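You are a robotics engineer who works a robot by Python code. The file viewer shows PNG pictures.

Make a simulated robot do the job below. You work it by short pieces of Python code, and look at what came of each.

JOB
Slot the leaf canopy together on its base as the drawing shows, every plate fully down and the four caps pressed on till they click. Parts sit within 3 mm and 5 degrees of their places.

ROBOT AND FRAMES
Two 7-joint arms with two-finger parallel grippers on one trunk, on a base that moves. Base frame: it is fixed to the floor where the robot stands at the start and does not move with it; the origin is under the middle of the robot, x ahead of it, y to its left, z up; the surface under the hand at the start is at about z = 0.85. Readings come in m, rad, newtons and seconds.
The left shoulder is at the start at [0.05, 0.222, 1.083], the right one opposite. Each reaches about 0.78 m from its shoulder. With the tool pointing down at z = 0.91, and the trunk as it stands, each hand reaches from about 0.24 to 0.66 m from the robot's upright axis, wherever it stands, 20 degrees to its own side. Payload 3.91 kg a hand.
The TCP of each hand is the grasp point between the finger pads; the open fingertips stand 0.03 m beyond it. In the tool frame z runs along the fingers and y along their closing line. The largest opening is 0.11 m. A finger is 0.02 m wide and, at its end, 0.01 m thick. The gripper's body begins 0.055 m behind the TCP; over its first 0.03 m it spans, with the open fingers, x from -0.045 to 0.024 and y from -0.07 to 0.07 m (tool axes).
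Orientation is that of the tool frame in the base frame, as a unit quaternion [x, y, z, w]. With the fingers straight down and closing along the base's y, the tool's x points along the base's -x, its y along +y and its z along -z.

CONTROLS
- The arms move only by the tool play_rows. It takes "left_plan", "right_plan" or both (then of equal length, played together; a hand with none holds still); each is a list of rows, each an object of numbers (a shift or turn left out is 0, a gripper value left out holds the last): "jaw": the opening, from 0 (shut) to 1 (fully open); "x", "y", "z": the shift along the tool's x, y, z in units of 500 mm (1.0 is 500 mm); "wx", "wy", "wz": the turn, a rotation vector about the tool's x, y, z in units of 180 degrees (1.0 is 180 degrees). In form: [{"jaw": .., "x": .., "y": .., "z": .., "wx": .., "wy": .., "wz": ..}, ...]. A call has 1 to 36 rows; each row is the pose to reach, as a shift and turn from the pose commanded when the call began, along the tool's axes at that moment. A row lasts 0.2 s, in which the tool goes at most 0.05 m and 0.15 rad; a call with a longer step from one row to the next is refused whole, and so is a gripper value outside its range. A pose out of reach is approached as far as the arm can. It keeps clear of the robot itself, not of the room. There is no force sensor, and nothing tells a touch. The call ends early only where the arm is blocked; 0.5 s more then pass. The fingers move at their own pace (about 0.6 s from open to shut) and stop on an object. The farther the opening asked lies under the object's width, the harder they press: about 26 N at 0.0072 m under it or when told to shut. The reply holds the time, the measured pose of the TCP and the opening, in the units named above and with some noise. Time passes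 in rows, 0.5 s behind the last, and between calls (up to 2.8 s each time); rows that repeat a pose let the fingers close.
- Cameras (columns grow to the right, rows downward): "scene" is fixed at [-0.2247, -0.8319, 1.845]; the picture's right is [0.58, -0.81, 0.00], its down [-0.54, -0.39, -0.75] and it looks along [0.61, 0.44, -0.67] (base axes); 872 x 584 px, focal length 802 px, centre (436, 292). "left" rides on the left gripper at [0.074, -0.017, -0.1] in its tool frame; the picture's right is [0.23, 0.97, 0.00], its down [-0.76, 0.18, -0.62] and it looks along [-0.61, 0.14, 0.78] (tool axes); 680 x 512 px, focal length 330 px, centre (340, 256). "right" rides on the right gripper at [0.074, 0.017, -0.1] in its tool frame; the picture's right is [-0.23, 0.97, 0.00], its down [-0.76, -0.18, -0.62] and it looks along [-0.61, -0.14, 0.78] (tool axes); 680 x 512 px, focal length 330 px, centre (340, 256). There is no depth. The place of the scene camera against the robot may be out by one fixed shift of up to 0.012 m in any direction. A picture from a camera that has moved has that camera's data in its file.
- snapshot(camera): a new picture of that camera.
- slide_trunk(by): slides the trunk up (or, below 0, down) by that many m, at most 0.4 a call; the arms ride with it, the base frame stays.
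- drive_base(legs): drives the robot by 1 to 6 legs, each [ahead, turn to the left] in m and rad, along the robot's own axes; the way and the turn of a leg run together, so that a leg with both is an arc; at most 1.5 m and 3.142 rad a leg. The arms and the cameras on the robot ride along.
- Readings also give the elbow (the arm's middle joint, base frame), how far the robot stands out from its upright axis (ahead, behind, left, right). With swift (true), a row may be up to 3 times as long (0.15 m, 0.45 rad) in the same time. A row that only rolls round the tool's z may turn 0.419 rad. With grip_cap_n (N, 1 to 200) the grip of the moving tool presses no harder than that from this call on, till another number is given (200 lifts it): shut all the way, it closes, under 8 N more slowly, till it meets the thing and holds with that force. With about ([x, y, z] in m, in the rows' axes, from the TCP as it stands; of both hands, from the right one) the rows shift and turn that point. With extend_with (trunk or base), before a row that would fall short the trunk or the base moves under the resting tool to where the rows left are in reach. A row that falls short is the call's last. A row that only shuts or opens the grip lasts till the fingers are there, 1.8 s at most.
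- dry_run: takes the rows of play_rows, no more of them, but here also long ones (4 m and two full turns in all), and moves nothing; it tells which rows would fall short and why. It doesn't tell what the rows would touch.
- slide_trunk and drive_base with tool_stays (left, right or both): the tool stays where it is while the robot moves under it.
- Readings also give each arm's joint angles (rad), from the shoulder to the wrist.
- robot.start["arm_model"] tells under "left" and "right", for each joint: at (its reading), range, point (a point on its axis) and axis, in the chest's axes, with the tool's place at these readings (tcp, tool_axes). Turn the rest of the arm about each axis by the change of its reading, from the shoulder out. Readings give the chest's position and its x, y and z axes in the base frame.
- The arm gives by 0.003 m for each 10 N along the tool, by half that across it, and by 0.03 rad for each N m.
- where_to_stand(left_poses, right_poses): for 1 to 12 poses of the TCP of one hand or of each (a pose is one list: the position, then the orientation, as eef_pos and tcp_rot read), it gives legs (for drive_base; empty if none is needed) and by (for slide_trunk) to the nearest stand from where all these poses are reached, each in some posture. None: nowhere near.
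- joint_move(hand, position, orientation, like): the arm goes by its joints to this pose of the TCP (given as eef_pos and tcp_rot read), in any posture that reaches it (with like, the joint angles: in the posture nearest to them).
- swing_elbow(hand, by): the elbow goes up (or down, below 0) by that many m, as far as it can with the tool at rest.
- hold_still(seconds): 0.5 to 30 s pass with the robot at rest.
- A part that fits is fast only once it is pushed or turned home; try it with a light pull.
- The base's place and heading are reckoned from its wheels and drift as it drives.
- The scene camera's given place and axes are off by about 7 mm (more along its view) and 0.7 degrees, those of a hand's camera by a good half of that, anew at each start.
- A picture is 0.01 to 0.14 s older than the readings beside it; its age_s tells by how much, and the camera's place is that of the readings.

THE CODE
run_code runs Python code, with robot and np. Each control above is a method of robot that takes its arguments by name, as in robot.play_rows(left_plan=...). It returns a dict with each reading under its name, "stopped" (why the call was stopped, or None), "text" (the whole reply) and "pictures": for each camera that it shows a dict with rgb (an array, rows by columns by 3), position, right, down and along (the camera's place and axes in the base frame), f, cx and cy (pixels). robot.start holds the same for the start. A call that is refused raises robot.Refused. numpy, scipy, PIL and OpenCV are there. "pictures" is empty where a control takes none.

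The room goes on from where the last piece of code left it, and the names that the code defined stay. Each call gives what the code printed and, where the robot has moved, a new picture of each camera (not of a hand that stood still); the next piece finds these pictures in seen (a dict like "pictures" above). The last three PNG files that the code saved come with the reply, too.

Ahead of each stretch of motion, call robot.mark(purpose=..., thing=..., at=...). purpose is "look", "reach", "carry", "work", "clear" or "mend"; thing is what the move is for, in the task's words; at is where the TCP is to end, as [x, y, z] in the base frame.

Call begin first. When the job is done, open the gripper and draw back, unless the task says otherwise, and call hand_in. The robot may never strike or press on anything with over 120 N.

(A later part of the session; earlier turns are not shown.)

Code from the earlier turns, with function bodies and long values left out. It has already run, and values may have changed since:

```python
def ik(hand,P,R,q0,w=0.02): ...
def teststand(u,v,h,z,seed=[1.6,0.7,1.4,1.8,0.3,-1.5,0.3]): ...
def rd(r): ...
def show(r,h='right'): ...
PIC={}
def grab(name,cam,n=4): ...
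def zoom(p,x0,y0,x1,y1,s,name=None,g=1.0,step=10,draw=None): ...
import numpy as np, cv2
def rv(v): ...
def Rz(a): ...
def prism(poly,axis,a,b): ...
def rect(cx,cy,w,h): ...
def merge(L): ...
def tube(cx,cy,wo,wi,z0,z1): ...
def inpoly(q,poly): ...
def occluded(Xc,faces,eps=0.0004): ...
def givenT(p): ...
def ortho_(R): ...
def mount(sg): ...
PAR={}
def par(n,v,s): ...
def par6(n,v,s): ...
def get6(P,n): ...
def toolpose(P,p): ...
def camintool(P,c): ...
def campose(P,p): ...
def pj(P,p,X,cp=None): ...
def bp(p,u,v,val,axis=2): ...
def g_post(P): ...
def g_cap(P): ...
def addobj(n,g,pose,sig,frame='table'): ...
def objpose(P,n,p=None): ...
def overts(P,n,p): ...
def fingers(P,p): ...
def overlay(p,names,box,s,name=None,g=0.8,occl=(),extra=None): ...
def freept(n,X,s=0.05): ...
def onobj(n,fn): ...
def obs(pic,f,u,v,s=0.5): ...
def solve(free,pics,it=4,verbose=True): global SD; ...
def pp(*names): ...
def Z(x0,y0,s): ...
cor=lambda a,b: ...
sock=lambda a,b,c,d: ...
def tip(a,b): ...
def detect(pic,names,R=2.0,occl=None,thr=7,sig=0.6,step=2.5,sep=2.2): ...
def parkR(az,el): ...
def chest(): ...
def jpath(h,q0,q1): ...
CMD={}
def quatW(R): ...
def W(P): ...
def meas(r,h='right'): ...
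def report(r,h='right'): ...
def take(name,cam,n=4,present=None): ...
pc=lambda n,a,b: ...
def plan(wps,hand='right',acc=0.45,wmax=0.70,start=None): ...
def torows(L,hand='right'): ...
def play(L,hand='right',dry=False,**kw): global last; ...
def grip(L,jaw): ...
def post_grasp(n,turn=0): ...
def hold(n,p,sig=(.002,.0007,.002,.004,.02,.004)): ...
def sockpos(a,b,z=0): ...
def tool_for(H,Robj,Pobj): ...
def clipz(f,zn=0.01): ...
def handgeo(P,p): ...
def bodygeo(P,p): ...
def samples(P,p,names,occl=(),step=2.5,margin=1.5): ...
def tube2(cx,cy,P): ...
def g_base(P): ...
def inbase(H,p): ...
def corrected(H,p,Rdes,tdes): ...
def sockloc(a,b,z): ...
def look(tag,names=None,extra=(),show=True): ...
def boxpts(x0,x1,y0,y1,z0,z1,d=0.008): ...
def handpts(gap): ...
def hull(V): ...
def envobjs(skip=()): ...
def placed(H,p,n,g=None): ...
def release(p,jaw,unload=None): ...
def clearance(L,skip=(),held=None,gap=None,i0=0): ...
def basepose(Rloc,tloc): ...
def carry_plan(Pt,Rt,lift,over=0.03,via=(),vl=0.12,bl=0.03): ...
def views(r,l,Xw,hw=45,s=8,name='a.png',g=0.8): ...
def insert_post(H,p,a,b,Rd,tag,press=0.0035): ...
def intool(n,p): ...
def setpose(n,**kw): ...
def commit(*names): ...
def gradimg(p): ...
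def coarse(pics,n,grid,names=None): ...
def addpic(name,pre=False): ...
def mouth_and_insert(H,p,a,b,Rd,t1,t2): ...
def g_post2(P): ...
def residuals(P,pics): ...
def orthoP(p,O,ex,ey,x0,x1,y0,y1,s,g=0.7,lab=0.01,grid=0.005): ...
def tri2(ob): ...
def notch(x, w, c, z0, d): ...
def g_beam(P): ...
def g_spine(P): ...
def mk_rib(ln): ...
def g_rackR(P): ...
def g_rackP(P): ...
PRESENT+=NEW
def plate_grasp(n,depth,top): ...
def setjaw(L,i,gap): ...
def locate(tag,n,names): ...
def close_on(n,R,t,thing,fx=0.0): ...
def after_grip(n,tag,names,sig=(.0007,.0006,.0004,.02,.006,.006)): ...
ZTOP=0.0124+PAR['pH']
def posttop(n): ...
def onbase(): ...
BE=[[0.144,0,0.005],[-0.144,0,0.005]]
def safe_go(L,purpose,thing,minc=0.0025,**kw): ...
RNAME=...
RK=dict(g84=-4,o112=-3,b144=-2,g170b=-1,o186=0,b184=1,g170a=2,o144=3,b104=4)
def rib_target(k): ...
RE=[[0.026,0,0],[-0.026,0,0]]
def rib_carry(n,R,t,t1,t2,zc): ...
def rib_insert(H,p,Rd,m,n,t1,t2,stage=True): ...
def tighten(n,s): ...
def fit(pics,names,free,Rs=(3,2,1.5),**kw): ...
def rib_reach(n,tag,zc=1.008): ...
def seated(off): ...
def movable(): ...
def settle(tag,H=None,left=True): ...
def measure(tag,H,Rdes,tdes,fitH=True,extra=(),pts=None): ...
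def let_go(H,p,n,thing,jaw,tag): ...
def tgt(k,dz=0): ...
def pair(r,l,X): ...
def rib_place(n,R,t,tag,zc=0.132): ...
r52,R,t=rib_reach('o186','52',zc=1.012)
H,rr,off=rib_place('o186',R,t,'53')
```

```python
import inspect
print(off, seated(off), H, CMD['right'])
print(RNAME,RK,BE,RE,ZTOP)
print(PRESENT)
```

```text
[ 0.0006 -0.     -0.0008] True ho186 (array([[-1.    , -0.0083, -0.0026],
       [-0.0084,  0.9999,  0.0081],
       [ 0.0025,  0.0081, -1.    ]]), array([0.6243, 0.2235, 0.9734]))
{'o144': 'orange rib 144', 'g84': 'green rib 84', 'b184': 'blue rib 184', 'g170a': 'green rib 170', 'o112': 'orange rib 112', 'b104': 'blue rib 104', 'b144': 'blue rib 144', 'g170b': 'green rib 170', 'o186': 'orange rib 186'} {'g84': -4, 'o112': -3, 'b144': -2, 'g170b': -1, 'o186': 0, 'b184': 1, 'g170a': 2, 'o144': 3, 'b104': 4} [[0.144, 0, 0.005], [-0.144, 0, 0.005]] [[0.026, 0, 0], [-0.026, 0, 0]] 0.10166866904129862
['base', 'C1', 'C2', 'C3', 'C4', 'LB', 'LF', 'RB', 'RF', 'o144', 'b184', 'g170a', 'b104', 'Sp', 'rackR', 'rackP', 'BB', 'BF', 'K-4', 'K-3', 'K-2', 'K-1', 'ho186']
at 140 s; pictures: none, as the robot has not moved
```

```python
assert seated(off)
let_go(H,rr,'K0',RNAME['o186'],0.015,'54')
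r,R,t=rib_reach('b184','55',zc=1.012)
```

```text
2 rows t 140.2 stop None right cmd [624.3 223.5 976.1] err mm [ 1.1  0.2 -0.8] rot mrad [-2.7  0.7 -0.3] gap 0.0154 q [1.377, 0.407, -1.471, 1.773, 1.403, -1.623, 1.754] elb [ 0.66 -0.06  1.15] chest z 1.2047
r54 cam-derived minus cmd [ 0.4  1.1 -0.6] rot [-3.5  1.2  0.8]
l54 cam-derived minus cmd [-0.  -0.6  0.1] rot [-1.3  0.4  1.2]
coarse pic_r54 {'x': np.float64(0.0), 'y': np.float64(-0.4)}
n 2876 median|r| 0.177 rms 0.506

 BB mm [25.98  0.35 64.52] deg [-0.69 -0.05 90.01] sd [0.12 0.09 0.14] [0.11 0.05 0.05] 
 BF mm [-26.45   0.24  64.6 ] deg [-0.45  0.02 89.98] sd [0.07 0.08 0.09] [0.07 0.04 0.03] 
 K-4 mm [  -0.79 -112.11   68.87] deg [-0.34 -0.08  0.33] sd [0.16 0.28 0.18] [0.3  0.17 0.21] 
 K-3 mm [ -0.65 -84.44  68.72] deg [-0.45 -0.3   0.08] sd [0.14 0.17 0.17] [0.2  0.15 0.13] 
 K-2 mm [ -0.6  -56.18  69.13] deg [-0.5  -0.76  0.35] sd [0.12 0.12 0.17] [0.11 0.2  0.12] 
 K-1 mm [ -0.68 -28.43  67.81] deg [-0.07 -0.36  0.01] sd [0.18 0.12 0.29] [0.1  0.24 0.09] 
 K0 mm [ 0.18  0.28 68.13] deg [ 0.08 -0.21  0.03] sd [0.23 0.1  0.21] [0.08 0.18 0.06] 
clear: fing-b184 4@15, fing-g170a 4@15, fing-K0 5@1, fing-K-1 5@2, fing-BF 12@1, fing-BB 14@1, fing-K-4 17@6, fing-K-3 18@6, fing-K-2 19@3, fing-rackR 19@15, fing-RF 23@7, fing-RB 24@7
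15 rows; dry: every row is in reach
15 rows t 143.6 stop None right cmd [ 612.5 -107.6  913.5] err mm [-0.3  0.1  0.2] rot mrad [ 0.8 -3.9  2.6] gap 0.0154 q [1.072, 1.609, -1.513, 2.34, 1.264, -1.244, 1.185] elb [ 0.49 -0.35  1.2 ] chest z 1.2046
r55 cam-derived minus cmd [ 0.1 -0.6  0.1] rot [-0.7 -3.8  1.6]
coarse pic_r55 {'x': np.float64(0.4), 'y': np.float64(0.0)}
n 1830 median|r| 0.535 rms 0.987
n 1787 median|r| 0.504 rms 0.869
in hand [ -0.11  -0.44 -58.08] [-0.16  0.19 -0.11] true-cmd [ 0.31 -0.45  0.06]

 b184 mm [ 612.9  -108.39    5.08] deg [-0.05 -0.05  0.41] sd [0.19 0.09 0.18] [0.1  0.16 0.06] 
 pic_r55 mm [ 0.4  -0.21 -0.09] deg [ 0.15 -0.02  0.  ] sd [0.04 0.02 0.02] [0.01 0.03 0.01]
at 144 s; pictures: scene, right, b.png
```

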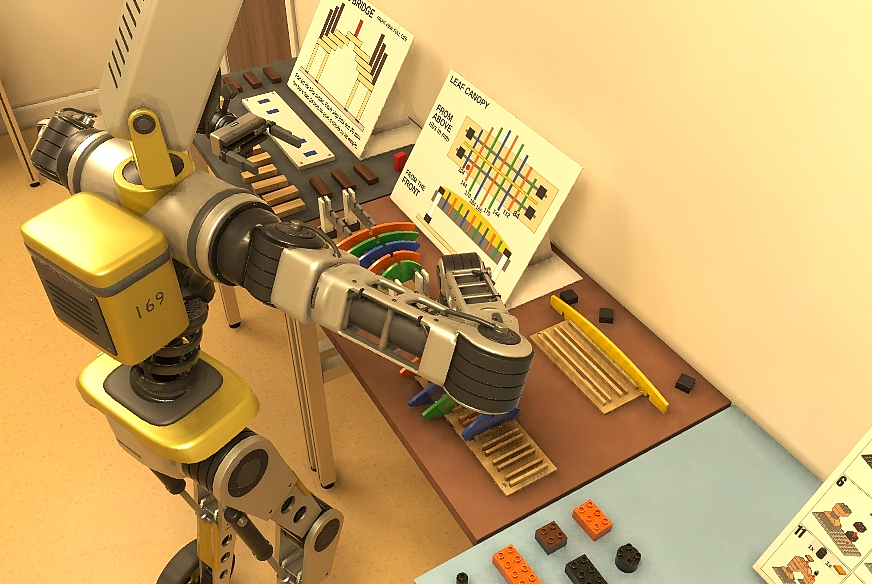

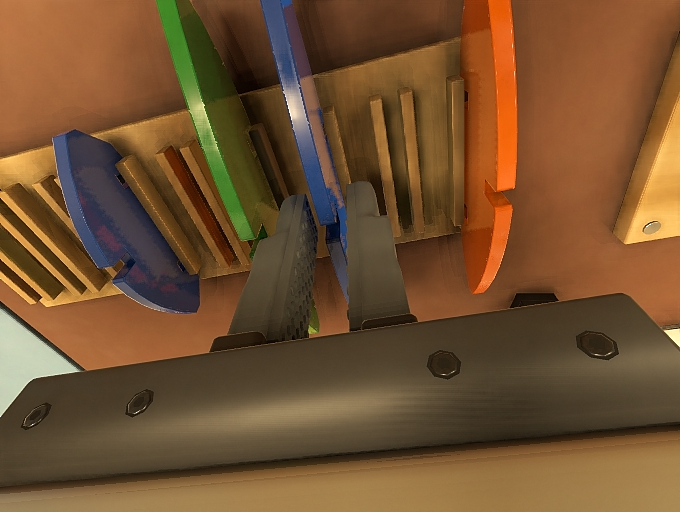

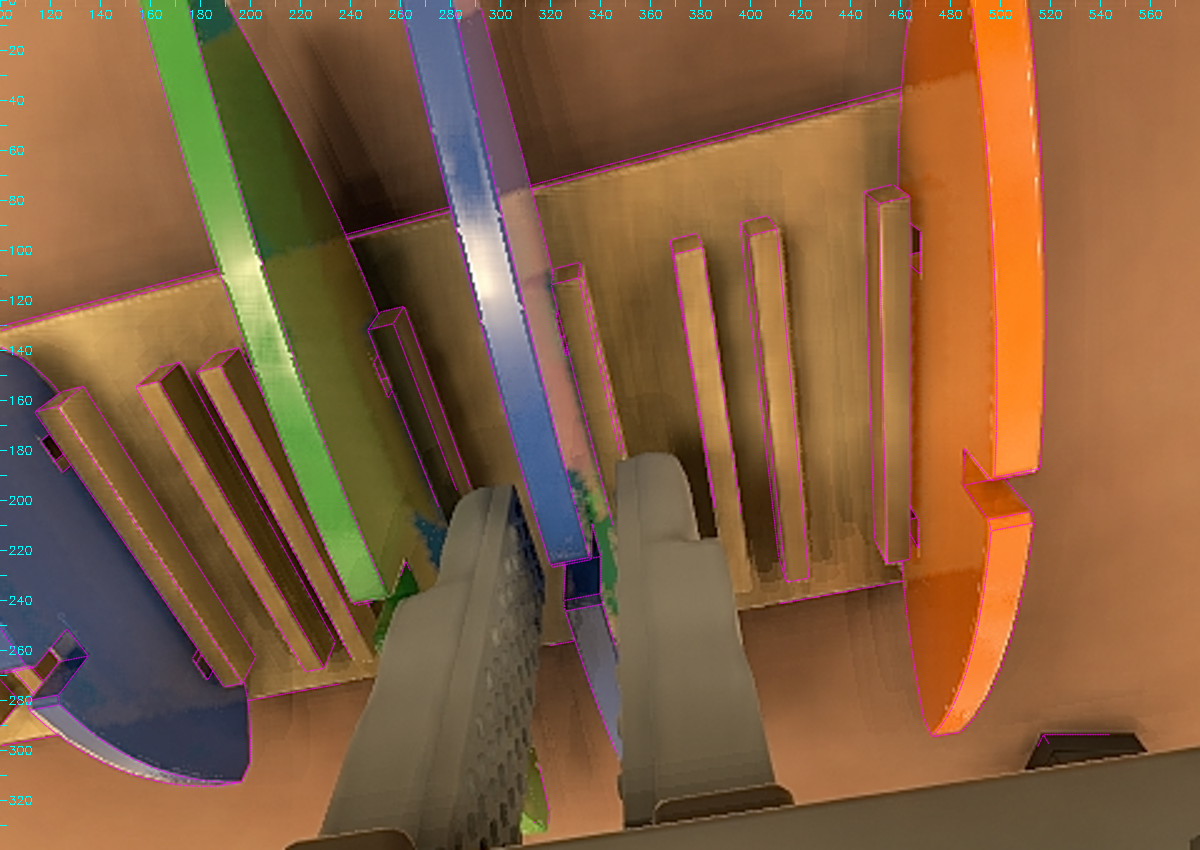

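```python
H,rr,off=rib_place('b184',R,t,'56'); print(off)
```

```text
1 rows t 144.2 stop None right cmd [ 612.5 -107.6  913.5] err mm [-0.4  0.2  0.2] rot mrad [ 0.8 -3.9  2.6] gap 0.0053 q [1.072, 1.609, -1.513, 2.34, 1.264, -1.244, 1.183] elb [ 0.49 -0.35  1.2 ] chest z 1.2046
r56a cam-derived minus cmd [ 0.  -0.4  0.2] rot [-0.2 -3.5  1.5]
coarse pic_r56a {'x': np.float64(0.4), 'y': np.float64(0.0)}
n 1662 median|r| 0.587 rms 0.942

 hb184 mm [ -0.08  -0.56 -58.13] deg [-0.18  0.19 -0.1 ] sd [0. 0. 0.] [0. 0. 0.] 
coarse hb184 {'y': np.float64(0.3)}
n 1823 median|r| 0.578 rms 0.927

 hb184 mm [  1.01  -1.06 -59.07] deg [-0.7  -0.31 -0.35] sd [0.39 0.13 0.34] [0.13 0.31 0.1 ] 
clear: part-BF 3@18, part-BB 3@18, fing-K0 13@18, fing-g170a 15@3, part-K0 15@15, part-K-2 17@12, part-K-3 18@12, part-K-1 18@13, part-rackR 18@3, part-K-4 18@11
18 rows; dry: every row is in reach
18 rows t 148.2 stop None right cmd [ 624.   252.1 1008. ] err mm [-1.5  0.   0.9] rot mrad [-1.2  1.   2.3] gap 0.0053 q [1.452, 0.311, -1.436, 1.679, 1.473, -1.667, 1.749] elb [ 0.66 -0.03  1.17] chest z 1.2013
r56b cam-derived minus cmd [-1.2  1.7  1. ] rot [-0.5  2.6  0.9]
l56b cam-derived minus cmd [ 0.  -0.7 -0.1] rot [-1.3  0.4  1.2]
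coarse pic_r56b {'x': np.float64(1.2), 'y': np.float64(0.8)}
n 2903 median|r| 0.182 rms 0.527
OFFSET mm [-1.2   1.99  5.35] deg [0.29 0.45 0.24] true-cmd [-0.5   1.82  1.73]

 hb184 mm [  0.47  -0.82 -59.01] deg [-0.37  0.05 -0.2 ] sd [0.22 0.07 0.17] [0.07 0.14 0.06] 
 pic_r56b mm [0.87 0.98 0.8 ] deg [-0.01 -0.06  0.05] sd [0.12 0.11 0.07] [0.03 0.05 0.02] 
 BB mm [26.    0.39 64.45] deg [-0.56 -0.04 90.03] sd [0.12 0.09 0.15] [0.14 0.05 0.04] 
 BF mm [-26.42   0.26  64.58] deg [-0.39  0.04 89.99] sd [0.08 0.08 0.11] [0.09 0.04 0.03] 
  ends [array([-1.2 ,  2.1 ,  5.14]), array([-1.2 ,  1.88,  5.55])]
5 rows t 149.6 stop None right cmd [624.8 250.4 995.2] err mm [ 0.3 -1.   1.1] rot mrad [0.7 4.2 6.4] gap 0.0053 q [1.429, 0.321, -1.454, 1.684, 1.445, -1.649, 1.745] elb [ 0.66 -0.04  1.16] chest z 1.2013
r56c cam-derived minus cmd [ 1.   0.5 -0.6] rot [-0.8  3.2  4.4]
l56c cam-derived minus cmd [-0.  -0.6 -0. ] rot [-1.1  0.4  1.3]
coarse pic_r56c {'x': np.float64(-0.4), 'y': np.float64(0.8)}
n 2791 median|r| 0.173 rms 0.488
OFFSET mm [ 0.57 -1.3  17.66] deg [0.03 0.04 0.25] true-cmd [0.46 0.55 0.66]

 hb184 mm [  0.47  -0.82 -59.01] deg [-0.37  0.05 -0.2 ] sd [0. 0. 0.] [0. 0. 0.] 
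 pic_r56c mm [-0.2   0.78  0.42] deg [ 0.04 -0.05  0.07] sd [0.12 0.1  0.07] [0.03 0.05 0.02] 
 BB mm [26.2   0.41 64.44] deg [-0.41 -0.04 90.  ] sd [0.12 0.08 0.13] [0.13 0.04 0.04] 
 BF mm [-26.18   0.33  64.54] deg [-0.13  0.05 89.93] sd [0.08 0.07 0.1 ] [0.09 0.04 0.03] 
  ends [array([ 0.57, -1.19, 17.64]), array([ 0.57, -1.42, 17.68])]
6 rows t 151.2 stop None right cmd [624.3 251.5 974. ] err mm [ 1.5 -0.5  1.7] rot mrad [2.1 1.1 2.6] gap 0.0053 q [1.396, 0.318, -1.475, 1.676, 1.408, -1.621, 1.747] elb [ 0.66 -0.04  1.15] chest z 1.2014
r56d cam-derived minus cmd [ 0.7 -0.2  2.5] rot [1.5 2.6 1.7]
l56d cam-derived minus cmd [-0.4 -0.7  0.2] rot [-0.8 -0.   1.4]
coarse pic_r56d {'x': np.float64(0.4), 'y': np.float64(-0.4)}
n 3113 median|r| 0.184 rms 0.504
OFFSET mm [ 0.57 -0.68 -0.79] deg [ 0.23 -0.04  0.47] true-cmd [1.21 0.32 3.45]

 hb184 mm [  0.36  -0.7  -58.77] deg [-0.31  0.07 -0.09] sd [0.31 0.08 0.19] [0.08 0.19 0.07] 
 pic_r56d mm [0.15 0.67 1.38] deg [ 0.08 -0.07 -0.01] sd [0.1  0.09 0.08] [0.03 0.04 0.03] 
 BB mm [26.26  0.4  64.3 ] deg [ 0.17 -0.03 89.89] sd [0.14 0.09 0.15] [0.12 0.05 0.05] 
 BF mm [-26.1    1.41  65.34] deg [-0.35  0.05 89.86] sd [0.09 0.08 0.12] [0.08 0.04 0.03] 
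  ends [array([ 0.57, -0.46, -0.77]), array([ 0.57, -0.89, -0.8 ])]
[ 0.0006 -0.0007 -0.0008]
at 151 s; pictures: scene, right, a.png
```

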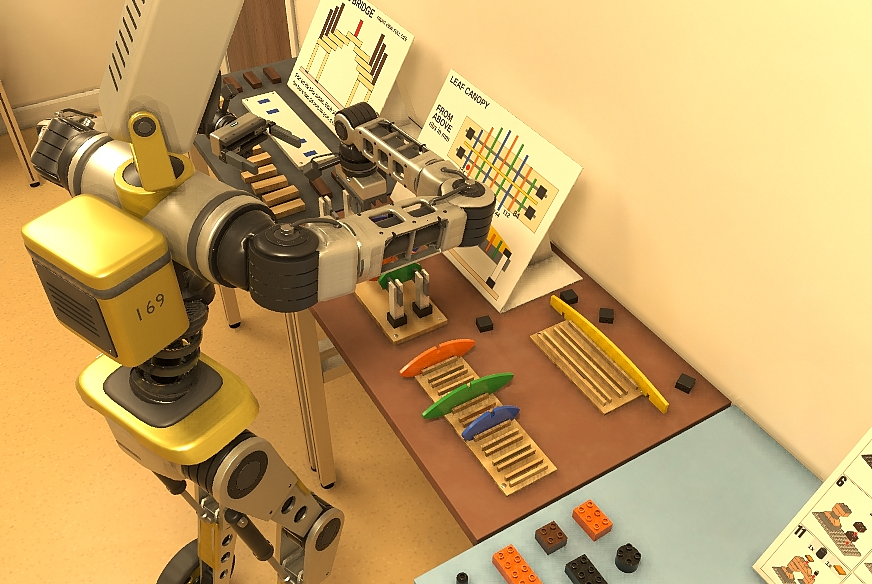

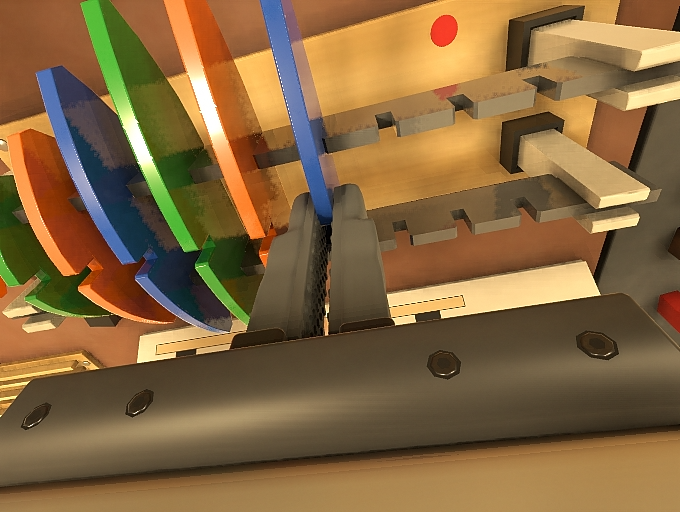

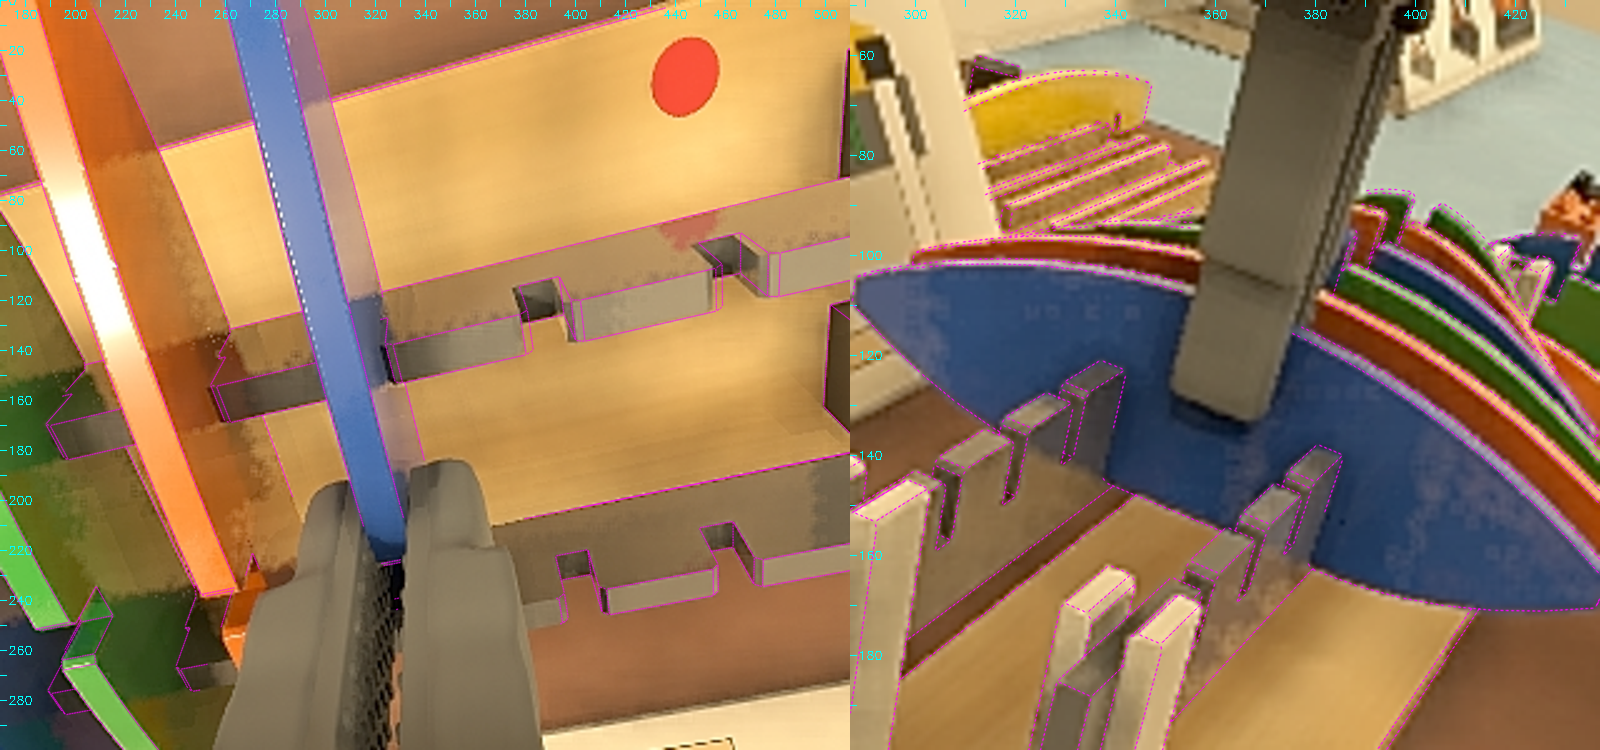

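```python
setpose('BF',y=0.0002,z=0.06455,x=-0.0262)
tag='56d'
for it in range(2):
    fit(['r'+tag,'l'+tag],onbase()+[H],['pic_r'+tag,'pic_l'+tag]+movable()+[H],Rs=(1.5,1.2),step=2.5)
pp(*[x for x in movable() if x[0] in 'KB'],H,'pic_r'+tag)
Rd,seat=tgt(1,-(PAR['BD']+PAR['rD'])); print((inbase(H,rr)[1]-seat)*1e3)
pair(PIC['r56d'],PIC['l56d'],basepose(*tgt(1))[1])
```

```text
n 3153 median|r| 0.162 rms 0.327
n 3152 median|r| 0.161 rms 0.325

 BB mm [26.25  0.41 64.33] deg [ 0.19 -0.02 89.88] sd [0.14 0.09 0.16] [0.12 0.05 0.05] 
 BF mm [-25.86   0.36  64.55] deg [-0.2   0.03 89.88] sd [0.09 0.07 0.1 ] [0.08 0.04 0.03] 
 K-4 mm [  -0.19 -111.92   68.7 ] deg [-0.22 -0.22  0.51] sd [0.23 0.32 0.24] [0.44 0.19 0.28] 
 K-3 mm [ -0.24 -84.46  68.61] deg [-0.61 -0.06 -0.27] sd [0.17 0.22 0.17] [0.23 0.14 0.17] 
 K-2 mm [ -0.19 -56.17  68.74] deg [-0.43 -0.18 -0.03] sd [0.13 0.13 0.14] [0.15 0.13 0.11] 
 K-1 mm [ -0.1  -28.29  68.57] deg [-0.47 -0.02 -0.3 ] sd [0.14 0.12 0.2 ] [0.1  0.19 0.12] 
 K0 mm [-0.19  0.06 68.31] deg [-0.28 -0.07 -0.19] sd [0.21 0.12 0.32] [0.1  0.25 0.1 ] 
 hb184 mm [  0.29  -0.69 -58.75] deg [-0.31  0.06 -0.08] sd [0.31 0.08 0.19] [0.08 0.18 0.07] 
 pic_r56d mm [0.2  0.7  1.38] deg [ 0.07 -0.05 -0.01] sd [0.1  0.09 0.08] [0.03 0.04 0.03] 
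[ 0.3697 -0.1232 -0.3796]
at 151 s; pictures: a.png
```

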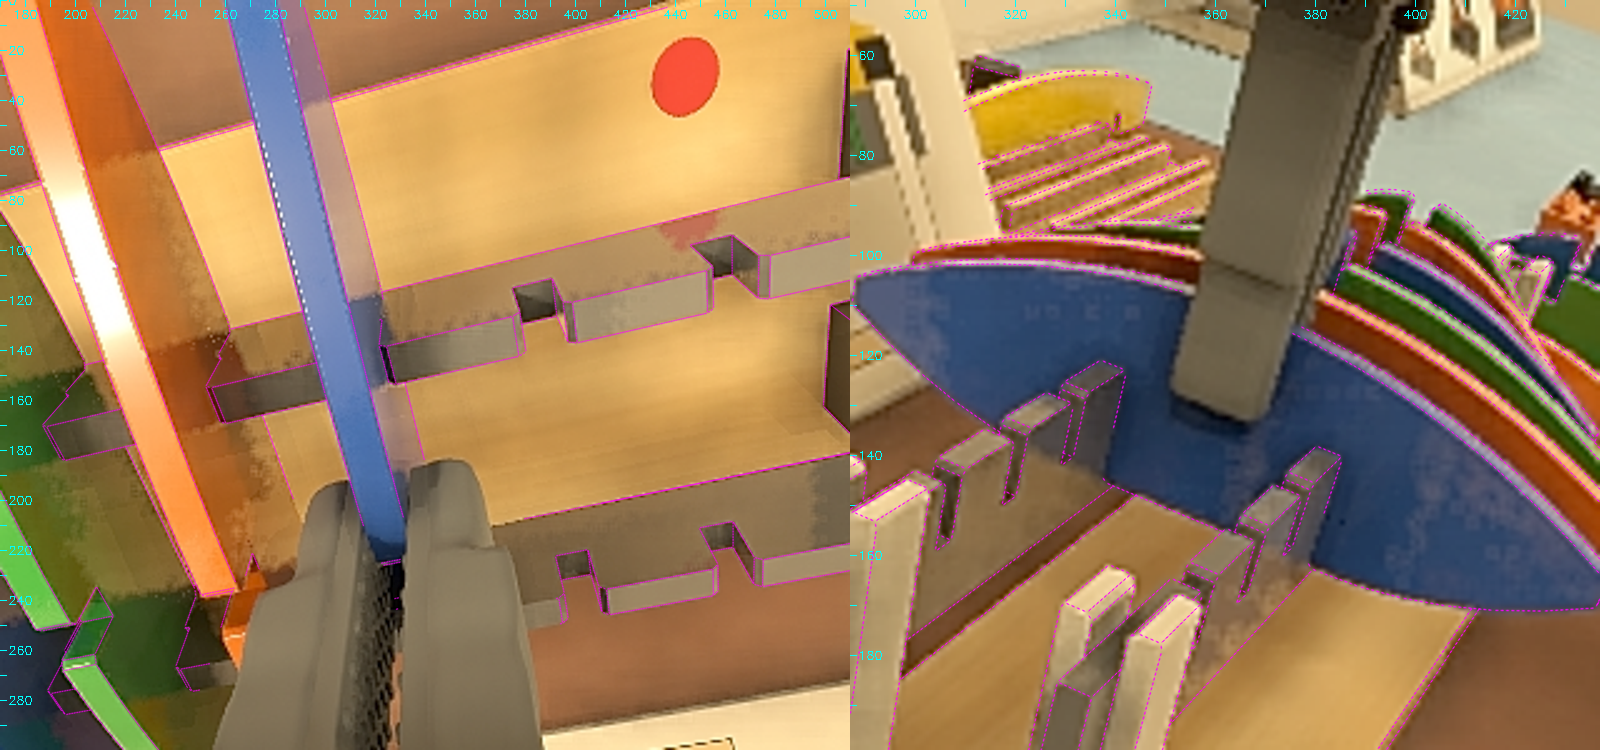

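```python
commit(*movable(),H)
def settle(tag,H=None,left=True):
    pics=['r'+tag,'l'+tag]; g=np.arange(-0.0024,0.00241,0.0004); st=onbase(); pf=['pic_r'+tag,'pic_l'+tag]
    coarse(['r'+tag],'pic_r'+tag,dict(x=g,y=g),names=st)
    for R in(3.0,2.2):
        for n in pics: detect(n,st,R=R,step=3.5)
        solve(pf,pics,it=1,verbose=False)
    fit(pics,st+([H] if H else []),pf+movable()+([H] if H else []),Rs=(1.8,1.3),step=2.5)
    commit(*movable())
let_go(H,rr,'K1',RNAME['b184'],0.015,'57')
r,R,t=rib_reach('g170a','58',zc=1.012)
```

```text
2 rows t 151.9 stop None right cmd [624.3 251.5 977. ] err mm [ 1.5 -0.4 -1.4] rot mrad [0.1 0.6 2.6] gap 0.0151 q [1.398, 0.318, -1.475, 1.677, 1.408, -1.621, 1.751] elb [ 0.66 -0.04  1.15] chest z 1.2012
r57 cam-derived minus cmd [ 0.6 -0.1 -0.5] rot [0.6 1.9 1.3]
l57 cam-derived minus cmd [-0.  -0.7  0. ] rot [-1.4  0.4  1.1]
coarse pic_r57 {'x': np.float64(0.8), 'y': np.float64(0.0)}
n 3212 median|r| 0.164 rms 0.366

 BB mm [26.34  0.44 64.37] deg [-0.54 -0.02 89.95] sd [0.14 0.09 0.16] [0.12 0.05 0.05] 
 BF mm [-26.09   0.34  64.51] deg [-0.33  0.03 89.97] sd [0.09 0.07 0.1 ] [0.08 0.04 0.03] 
 K-4 mm [  -0.23 -111.98   68.6 ] deg [-0.13 -0.29  0.62] sd [0.22 0.32 0.24] [0.44 0.19 0.28] 
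 K-3 mm [ -0.42 -84.5   68.57] deg [-0.61 -0.03 -0.25] sd [0.16 0.22 0.17] [0.23 0.14 0.17] 
 K-2 mm [ -0.41 -56.23  68.66] deg [-0.4  -0.14 -0.03] sd [0.13 0.17 0.15] [0.16 0.16 0.16] 
 K-1 mm [ -0.33 -28.32  68.53] deg [-0.46 -0.01 -0.27] sd [0.13 0.12 0.21] [0.11 0.2  0.12] 
 K0 mm [-0.4   0.12 68.25] deg [-0.24 -0.17 -0.04] sd [0.2  0.12 0.32] [0.1  0.25 0.09] 
 K1 mm [ 0.34 28.34 68.44] deg [-0.09 -0.11 -0.01] sd [0.21 0.09 0.18] [0.07 0.17 0.06] 
clear: fing-g170a 4@17, fing-K1 4@2, fing-K0 5@2, fing-BF 12@1, fing-BB 14@1, fing-K-4 17@7, fing-K-3 18@7, fing-rackR 18@17, fing-K-2 19@6, fing-K-1 20@5, fing-RF 24@8, fing-RB 24@8
17 rows; dry: every row is in reach
17 rows t 155.7 stop None right cmd [ 612.7 -139.6  913.4] err mm [-0.8 -0.7  1. ] rot mrad [3.5 2.8 0.9] gap 0.0151 q [1.059, 1.726, -1.517, 2.325, 1.311, -1.19, 1.052] elb [ 0.46 -0.36  1.21] chest z 1.201
r58 cam-derived minus cmd [-1.3 -1.2  0.3] rot [5.1 3.6 0. ]
coarse pic_r58 {'x': np.float64(-0.4), 'y': np.float64(-0.4)}
n 1954 median|r| 0.675 rms 1.027
n 1935 median|r| 0.615 rms 0.951
in hand [  1.96  -0.1  -57.74] [-0.63 -0.22 -0.2 ] true-cmd [-1.41 -1.62 -0.38]

 g170a mm [ 613.2  -140.78    4.86] deg [-0.14 -0.14  0.41] sd [0.21 0.1  0.19] [0.12 0.16 0.07] 
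 pic_r58 mm [-0.36 -0.65 -1.02] deg [ 0.19 -0.12  0.21] sd [0.04 0.02 0.02] [0.01 0.03 0.01]
at 156 s; pictures: scene, right, b.png
```

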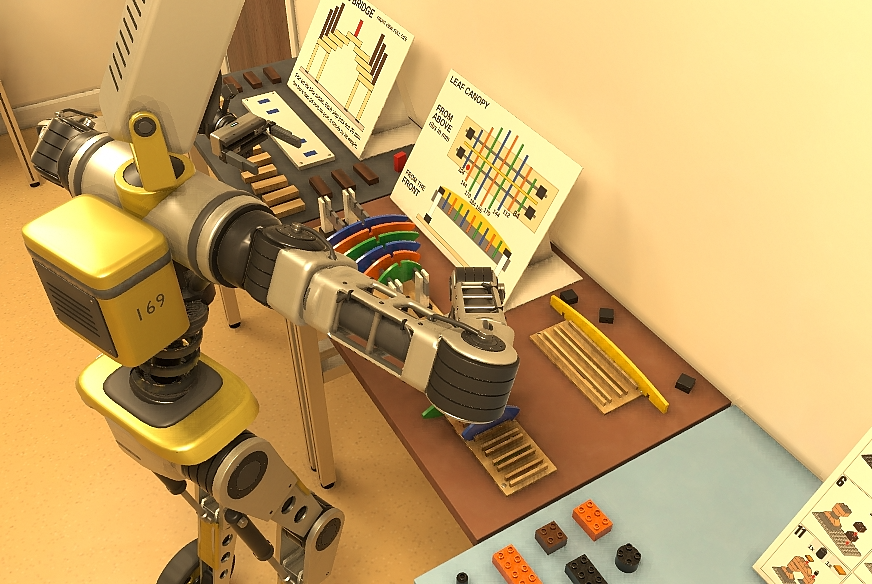

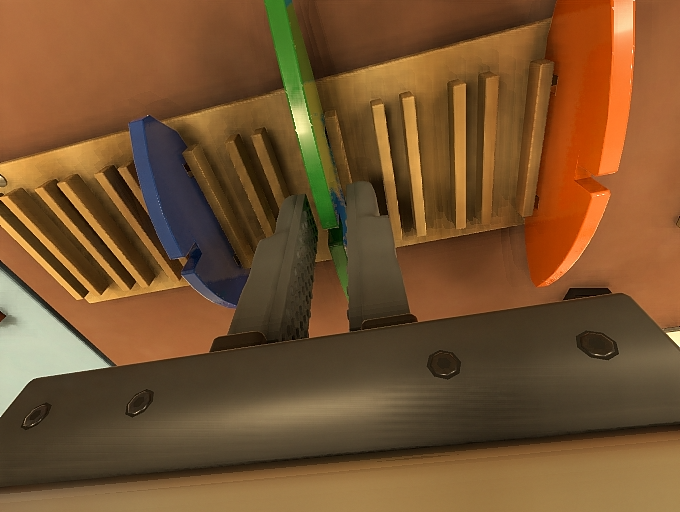

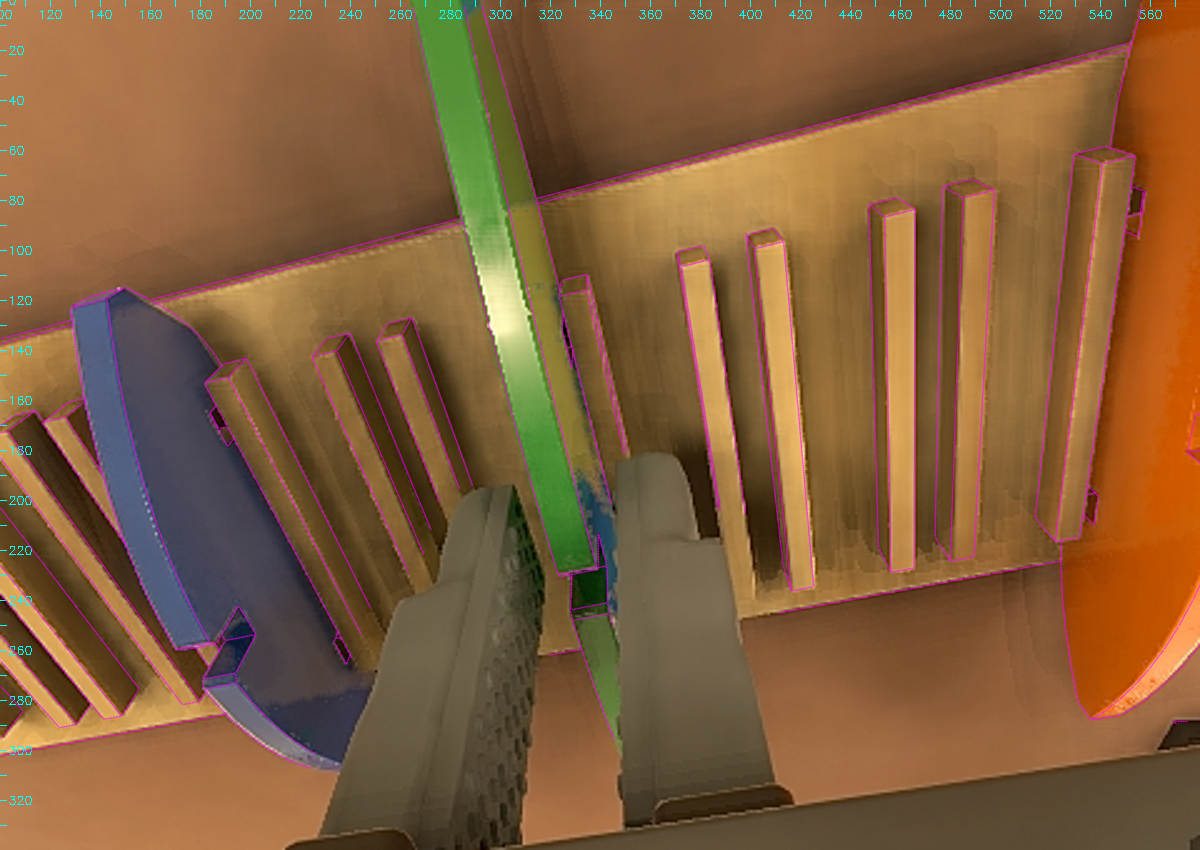

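```python
H,rr,off=rib_place('g170a',R,t,'59'); print(off)
```

```text
2 rows t 156.3 stop None right cmd [ 612.7 -139.1  913.4] err mm [-0.  -0.7  1.1] rot mrad [-3.1 -4.8 -1. ] gap 0.0054 q [1.059, 1.724, -1.517, 2.33, 1.299, -1.194, 1.065] elb [ 0.47 -0.36  1.21] chest z 1.201
r59a cam-derived minus cmd [-0.8 -0.6  0.4] rot [-0.6 -3.8 -1.4]
coarse pic_r59a {'x': np.float64(-0.8), 'y': np.float64(-0.4)}
n 1839 median|r| 0.642 rms 0.998

 hg170a mm [  1.1   -0.73 -58.09] deg [-0.37  0.22 -0.17] sd [0. 0. 0.] [0. 0. 0.] 
coarse hg170a {'y': np.float64(0.1)}
n 1993 median|r| 0.598 rms 0.989

 hg170a mm [  1.22  -0.37 -58.33] deg [ 0.07  0.2  -0.02] sd [0.4  0.13 0.35] [0.14 0.32 0.11] 
clear: part-BF 3@19, part-BB 3@19, fing-K1 12@19, part-K1 15@16, part-K0 18@14, part-K-1 18@13, part-K-2 18@13, part-K-3 18@12, part-K-4 19@12, part-rackR 20@3
19 rows; dry: every row is in reach
19 rows t 160.5 stop None right cmd [ 623.6  280.3 1007.1] err mm [-0.5  0.2 -0.8] rot mrad [ 0.6 -2.9 -2.2] gap 0.0054 q [1.419, 0.209, -1.414, 1.569, 1.415, -1.696, 1.742] elb [ 0.65 -0.01  1.16] chest z 1.2047
r59b cam-derived minus cmd [-1.1  0.2 -0.1] rot [ 0.2 -3.1 -2.3]
l59b cam-derived minus cmd [-0.  -0.6 -0. ] rot [-1.1  0.5  1.3]
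coarse pic_r59b {'x': np.float64(0.0), 'y': np.float64(0.4)}
n 2787 median|r| 0.18 rms 0.424
OFFSET mm [-0.86  0.71  3.65] deg [-0.14 -0.2  -0.05] true-cmd [-1.05  0.85  0.04]

 hg170a mm [  1.12  -0.51 -58.21] deg [-0.1   0.13 -0.04] sd [0.22 0.08 0.16] [0.08 0.14 0.07] 
 pic_r59b mm [-0.28  0.67  0.52] deg [0.03 0.04 0.07] sd [0.13 0.1  0.09] [0.03 0.05 0.03] 
 BB mm [26.24  0.46 64.41] deg [-0.66 -0.03 89.93] sd [0.15 0.09 0.18] [0.17 0.05 0.05] 
 BF mm [-26.21   0.4   64.49] deg [-0.4   0.05 89.95] sd [0.11 0.07 0.12] [0.1  0.04 0.04] 
  ends [array([-0.86,  0.69,  3.74]), array([-0.86,  0.74,  3.56])]
4 rows t 161.7 stop None right cmd [624.7 279.5 996. ] err mm [-2.1 -0.7  0.5] rot mrad [ 2.1 -5.6 -1.1] gap 0.0054 q [1.398, 0.218, -1.424, 1.574, 1.396, -1.677, 1.737] elb [ 0.65 -0.01  1.16] chest z 1.2047
r59c cam-derived minus cmd [-0.5  0.5 -1.1] rot [-1.2 -4.2 -2.2]
l59c cam-derived minus cmd [-0.1 -0.5 -0.1] rot [-1.3  0.5  1.3]
coarse pic_r59c {'x': np.float64(0.8), 'y': np.float64(0.4)}
n 2690 median|r| 0.174 rms 0.399
OFFSET mm [ 0.38 -0.59 18.78] deg [-0.06 -0.17 -0.32] true-cmd [-0.84 -0.17  0.06]

 hg170a mm [  1.12  -0.51 -58.21] deg [-0.1   0.13 -0.04] sd [0. 0. 0.] [0. 0. 0.] 
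 pic_r59c mm [ 0.48 -0.09  0.35] deg [ 0.05 -0.07 -0.03] sd [0.12 0.1  0.1 ] [0.03 0.05 0.03] 
 BB mm [26.21  0.18 64.35] deg [-0.66 -0.03 89.92] sd [0.16 0.09 0.17] [0.16 0.05 0.06] 
 BF mm [-26.22  -0.3   64.44] deg [-0.39  0.05 89.94] sd [0.11 0.07 0.13] [0.09 0.04 0.04] 
  ends [array([ 0.38, -0.73, 18.86]), array([ 0.38, -0.44, 18.7 ])]
6 rows t 163.2 stop None right cmd [624.5 279.9 973.7] err mm [-1.4 -1.   2.1] rot mrad [ 4.2 -3.8  3.5] gap 0.0054 q [1.363, 0.22, -1.443, 1.562, 1.365, -1.644, 1.716] elb [ 0.65 -0.01  1.14] chest z 1.2052
r59d cam-derived minus cmd [-1.1 -1.4  3.7] rot [ 1.6 -3.7  1.4]
l59d cam-derived minus cmd [-0.6 -0.7  0.1] rot [-0.1  1.6 -0.4]
coarse pic_r59d {'x': np.float64(0.8), 'y': np.float64(0.8)}
n 2907 median|r| 0.157 rms 0.339
OFFSET mm [ 0.21 -0.17 -0.29] deg [0.2  0.13 0.22] true-cmd [-0.12 -0.35  3.33]

 hg170a mm [  1.03  -0.57 -58.26] deg [-0.16  0.19 -0.08] sd [0.22 0.09 0.17] [0.09 0.16 0.07] 
 pic_r59d mm [1.09 0.87 0.45] deg [ 0.15 -0.03 -0.06] sd [0.11 0.08 0.09] [0.03 0.05 0.03] 
 BB mm [26.35  0.21 64.32] deg [-0.46 -0.02 89.88] sd [0.2  0.08 0.14] [0.22 0.05 0.07] 
 BF mm [-25.89  -0.11  64.5 ] deg [-0.21  0.05 89.86] sd [0.11 0.07 0.13] [0.09 0.04 0.04] 
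  ends [array([ 0.21, -0.07, -0.35]), array([ 0.21, -0.27, -0.24])]
[ 0.0002 -0.0002 -0.0003]
at 163 s; pictures: scene, right, a.png
```

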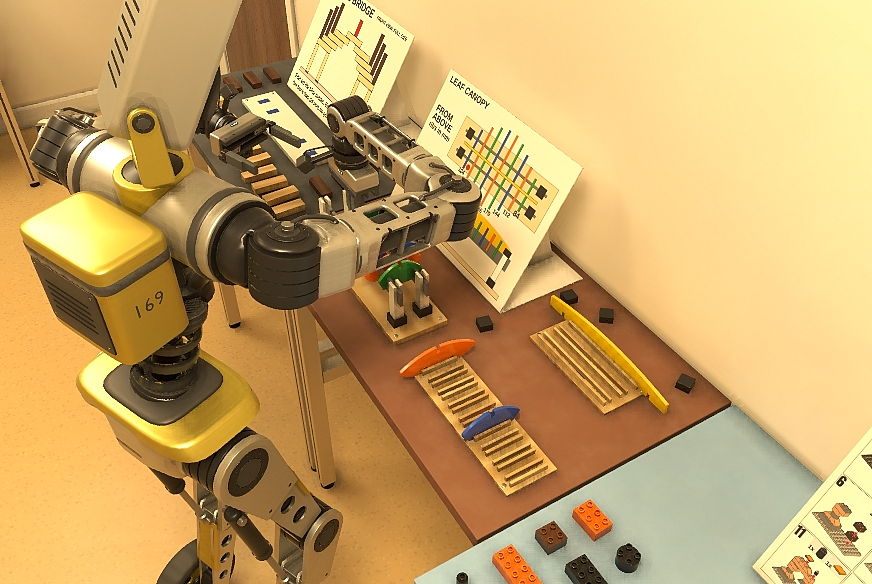

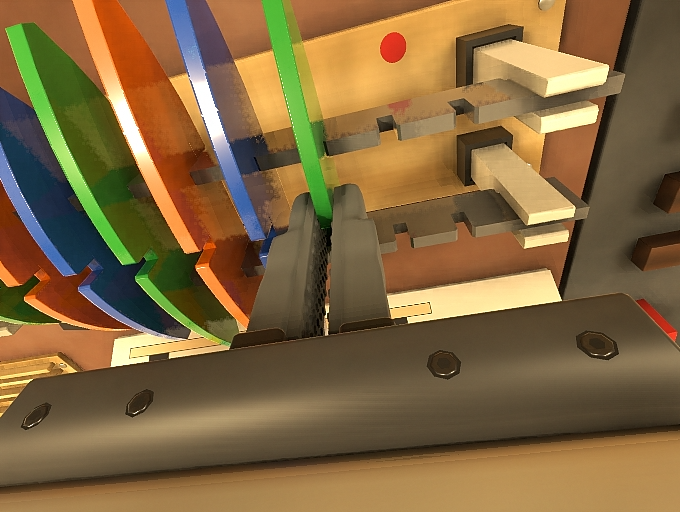

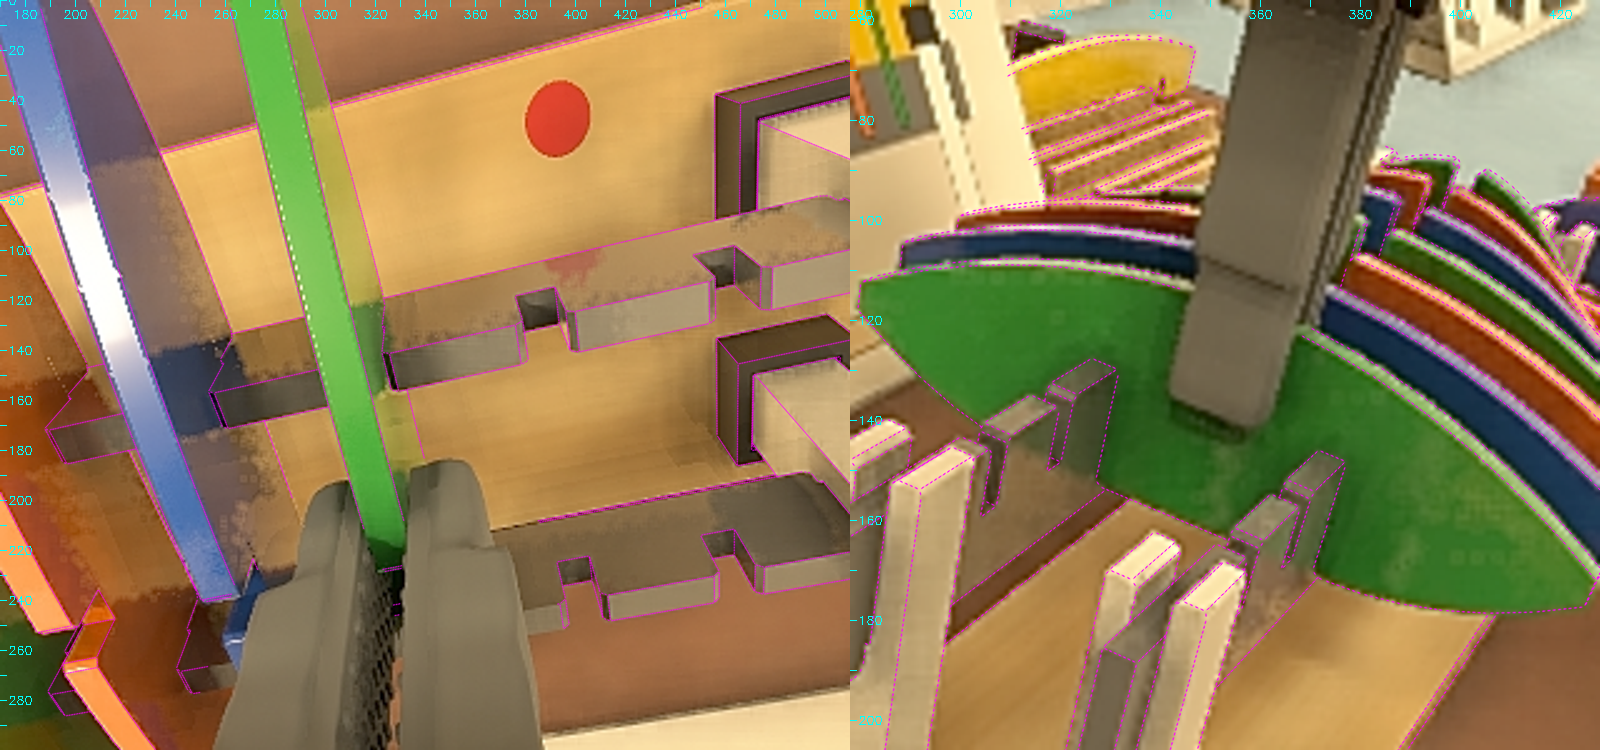

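```python
assert seated(off)
let_go(H,rr,'K2',RNAME['g170a'],0.015,'60')
r,R,t=rib_reach('o144','61',zc=1.012)
```

```text
2 rows t 163.9 stop None right cmd [624.5 279.9 976.5] err mm [-1.  -1.1 -0.8] rot mrad [-4.  -3.6 -0.4] gap 0.0153 q [1.365, 0.216, -1.443, 1.557, 1.368, -1.649, 1.714] elb [ 0.65 -0.01  1.15] chest z 1.205
r60 cam-derived minus cmd [ 0.5 -1.2 -1. ] rot [-3.5 -1.7  2. ]
l60 cam-derived minus cmd [-0.1 -0.7 -0.3] rot [-0.7  2.3 -0.5]
coarse pic_r60 {'x': np.float64(1.2), 'y': np.float64(0.0)}
n 3025 median|r| 0.159 rms 0.351

 BB mm [26.17  0.16 64.3 ] deg [-0.16 -0.02 89.92] sd [0.18 0.08 0.14] [0.15 0.05 0.07] 
 BF mm [-25.93  -0.14  64.44] deg [-0.33  0.04 89.95] sd [0.11 0.07 0.13] [0.09 0.04 0.04] 
 K-4 mm [  -0.42 -112.01   68.75] deg [ 0.13 -0.33  0.67] sd [0.44 0.38 0.29] [0.58 0.29 0.34] 
 K-3 mm [ -0.48 -84.59  68.8 ] deg [-0.84 -0.03  0.12] sd [0.24 0.34 0.26] [0.4  0.16 0.27] 
 K-2 mm [ -0.32 -56.51  68.65] deg [-0.37 -0.08  0.25] sd [0.17 0.18 0.19] [0.26 0.12 0.14] 
 K-1 mm [ -0.31 -28.46  68.7 ] deg [-0.41  0.04  0.05] sd [0.13 0.17 0.16] [0.14 0.17 0.16] 
 K0 mm [-0.31 -0.31 68.92] deg [-0.55 -0.23  0.07] sd [0.15 0.12 0.23] [0.11 0.19 0.12] 
 K1 mm [-0.08 27.68 68.36] deg [-0.13 -0.29  0.15] sd [0.19 0.11 0.32] [0.1  0.23 0.08] 
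 K2 mm [ 0.36 55.93 68.49] deg [-0.11 -0.02  0.49] sd [0.16 0.09 0.16] [0.08 0.14 0.06] 
clear: fing-o144 4@15, fing-K2 4@1, fing-K1 5@2, fing-BF 12@1, fing-BB 14@1, fing-K-4 16@8, fing-K-3 18@7, fing-RF 18@9, fing-K-2 19@6, fing-rackR 19@15, fing-K0 19@3, fing-K-1 19@6, fing-RB 23@9
15 rows; dry: every row is in reach
15 rows t 167.3 stop None right cmd [611.8 -43.4 913.6] err mm [ 0.1 -1.   0.6] rot mrad [ 5.9  1.3 -0.6] gap 0.0153 q [1.068, 1.374, -1.452, 2.335, 1.239, -1.368, 1.393] elb [ 0.55 -0.32  1.17] chest z 1.2032
r61 cam-derived minus cmd [ 2.1 -0.1 -0.3] rot [ 3.5  0.9 -2.1]
coarse pic_r61 {'x': np.float64(-0.4), 'y': np.float64(-0.4)}
n 1769 median|r| 0.549 rms 0.87
n 1737 median|r| 0.506 rms 0.747
in hand [ -0.14  -0.   -58.24] [-0.35 -0.25  0.02] true-cmd [ 0.81 -1.26  0.25]

 o144 mm [612.45 -44.32   5.18] deg [-0.02 -0.24  0.46] sd [0.19 0.1  0.18] [0.12 0.16 0.07] 
 pic_r61 mm [-0.28 -0.7   0.07] deg [ 0.13 -0.04  0.07] sd [0.03 0.03 0.02] [0.01 0.03 0.01]
at 167 s; pictures: scene, right, b.png
```

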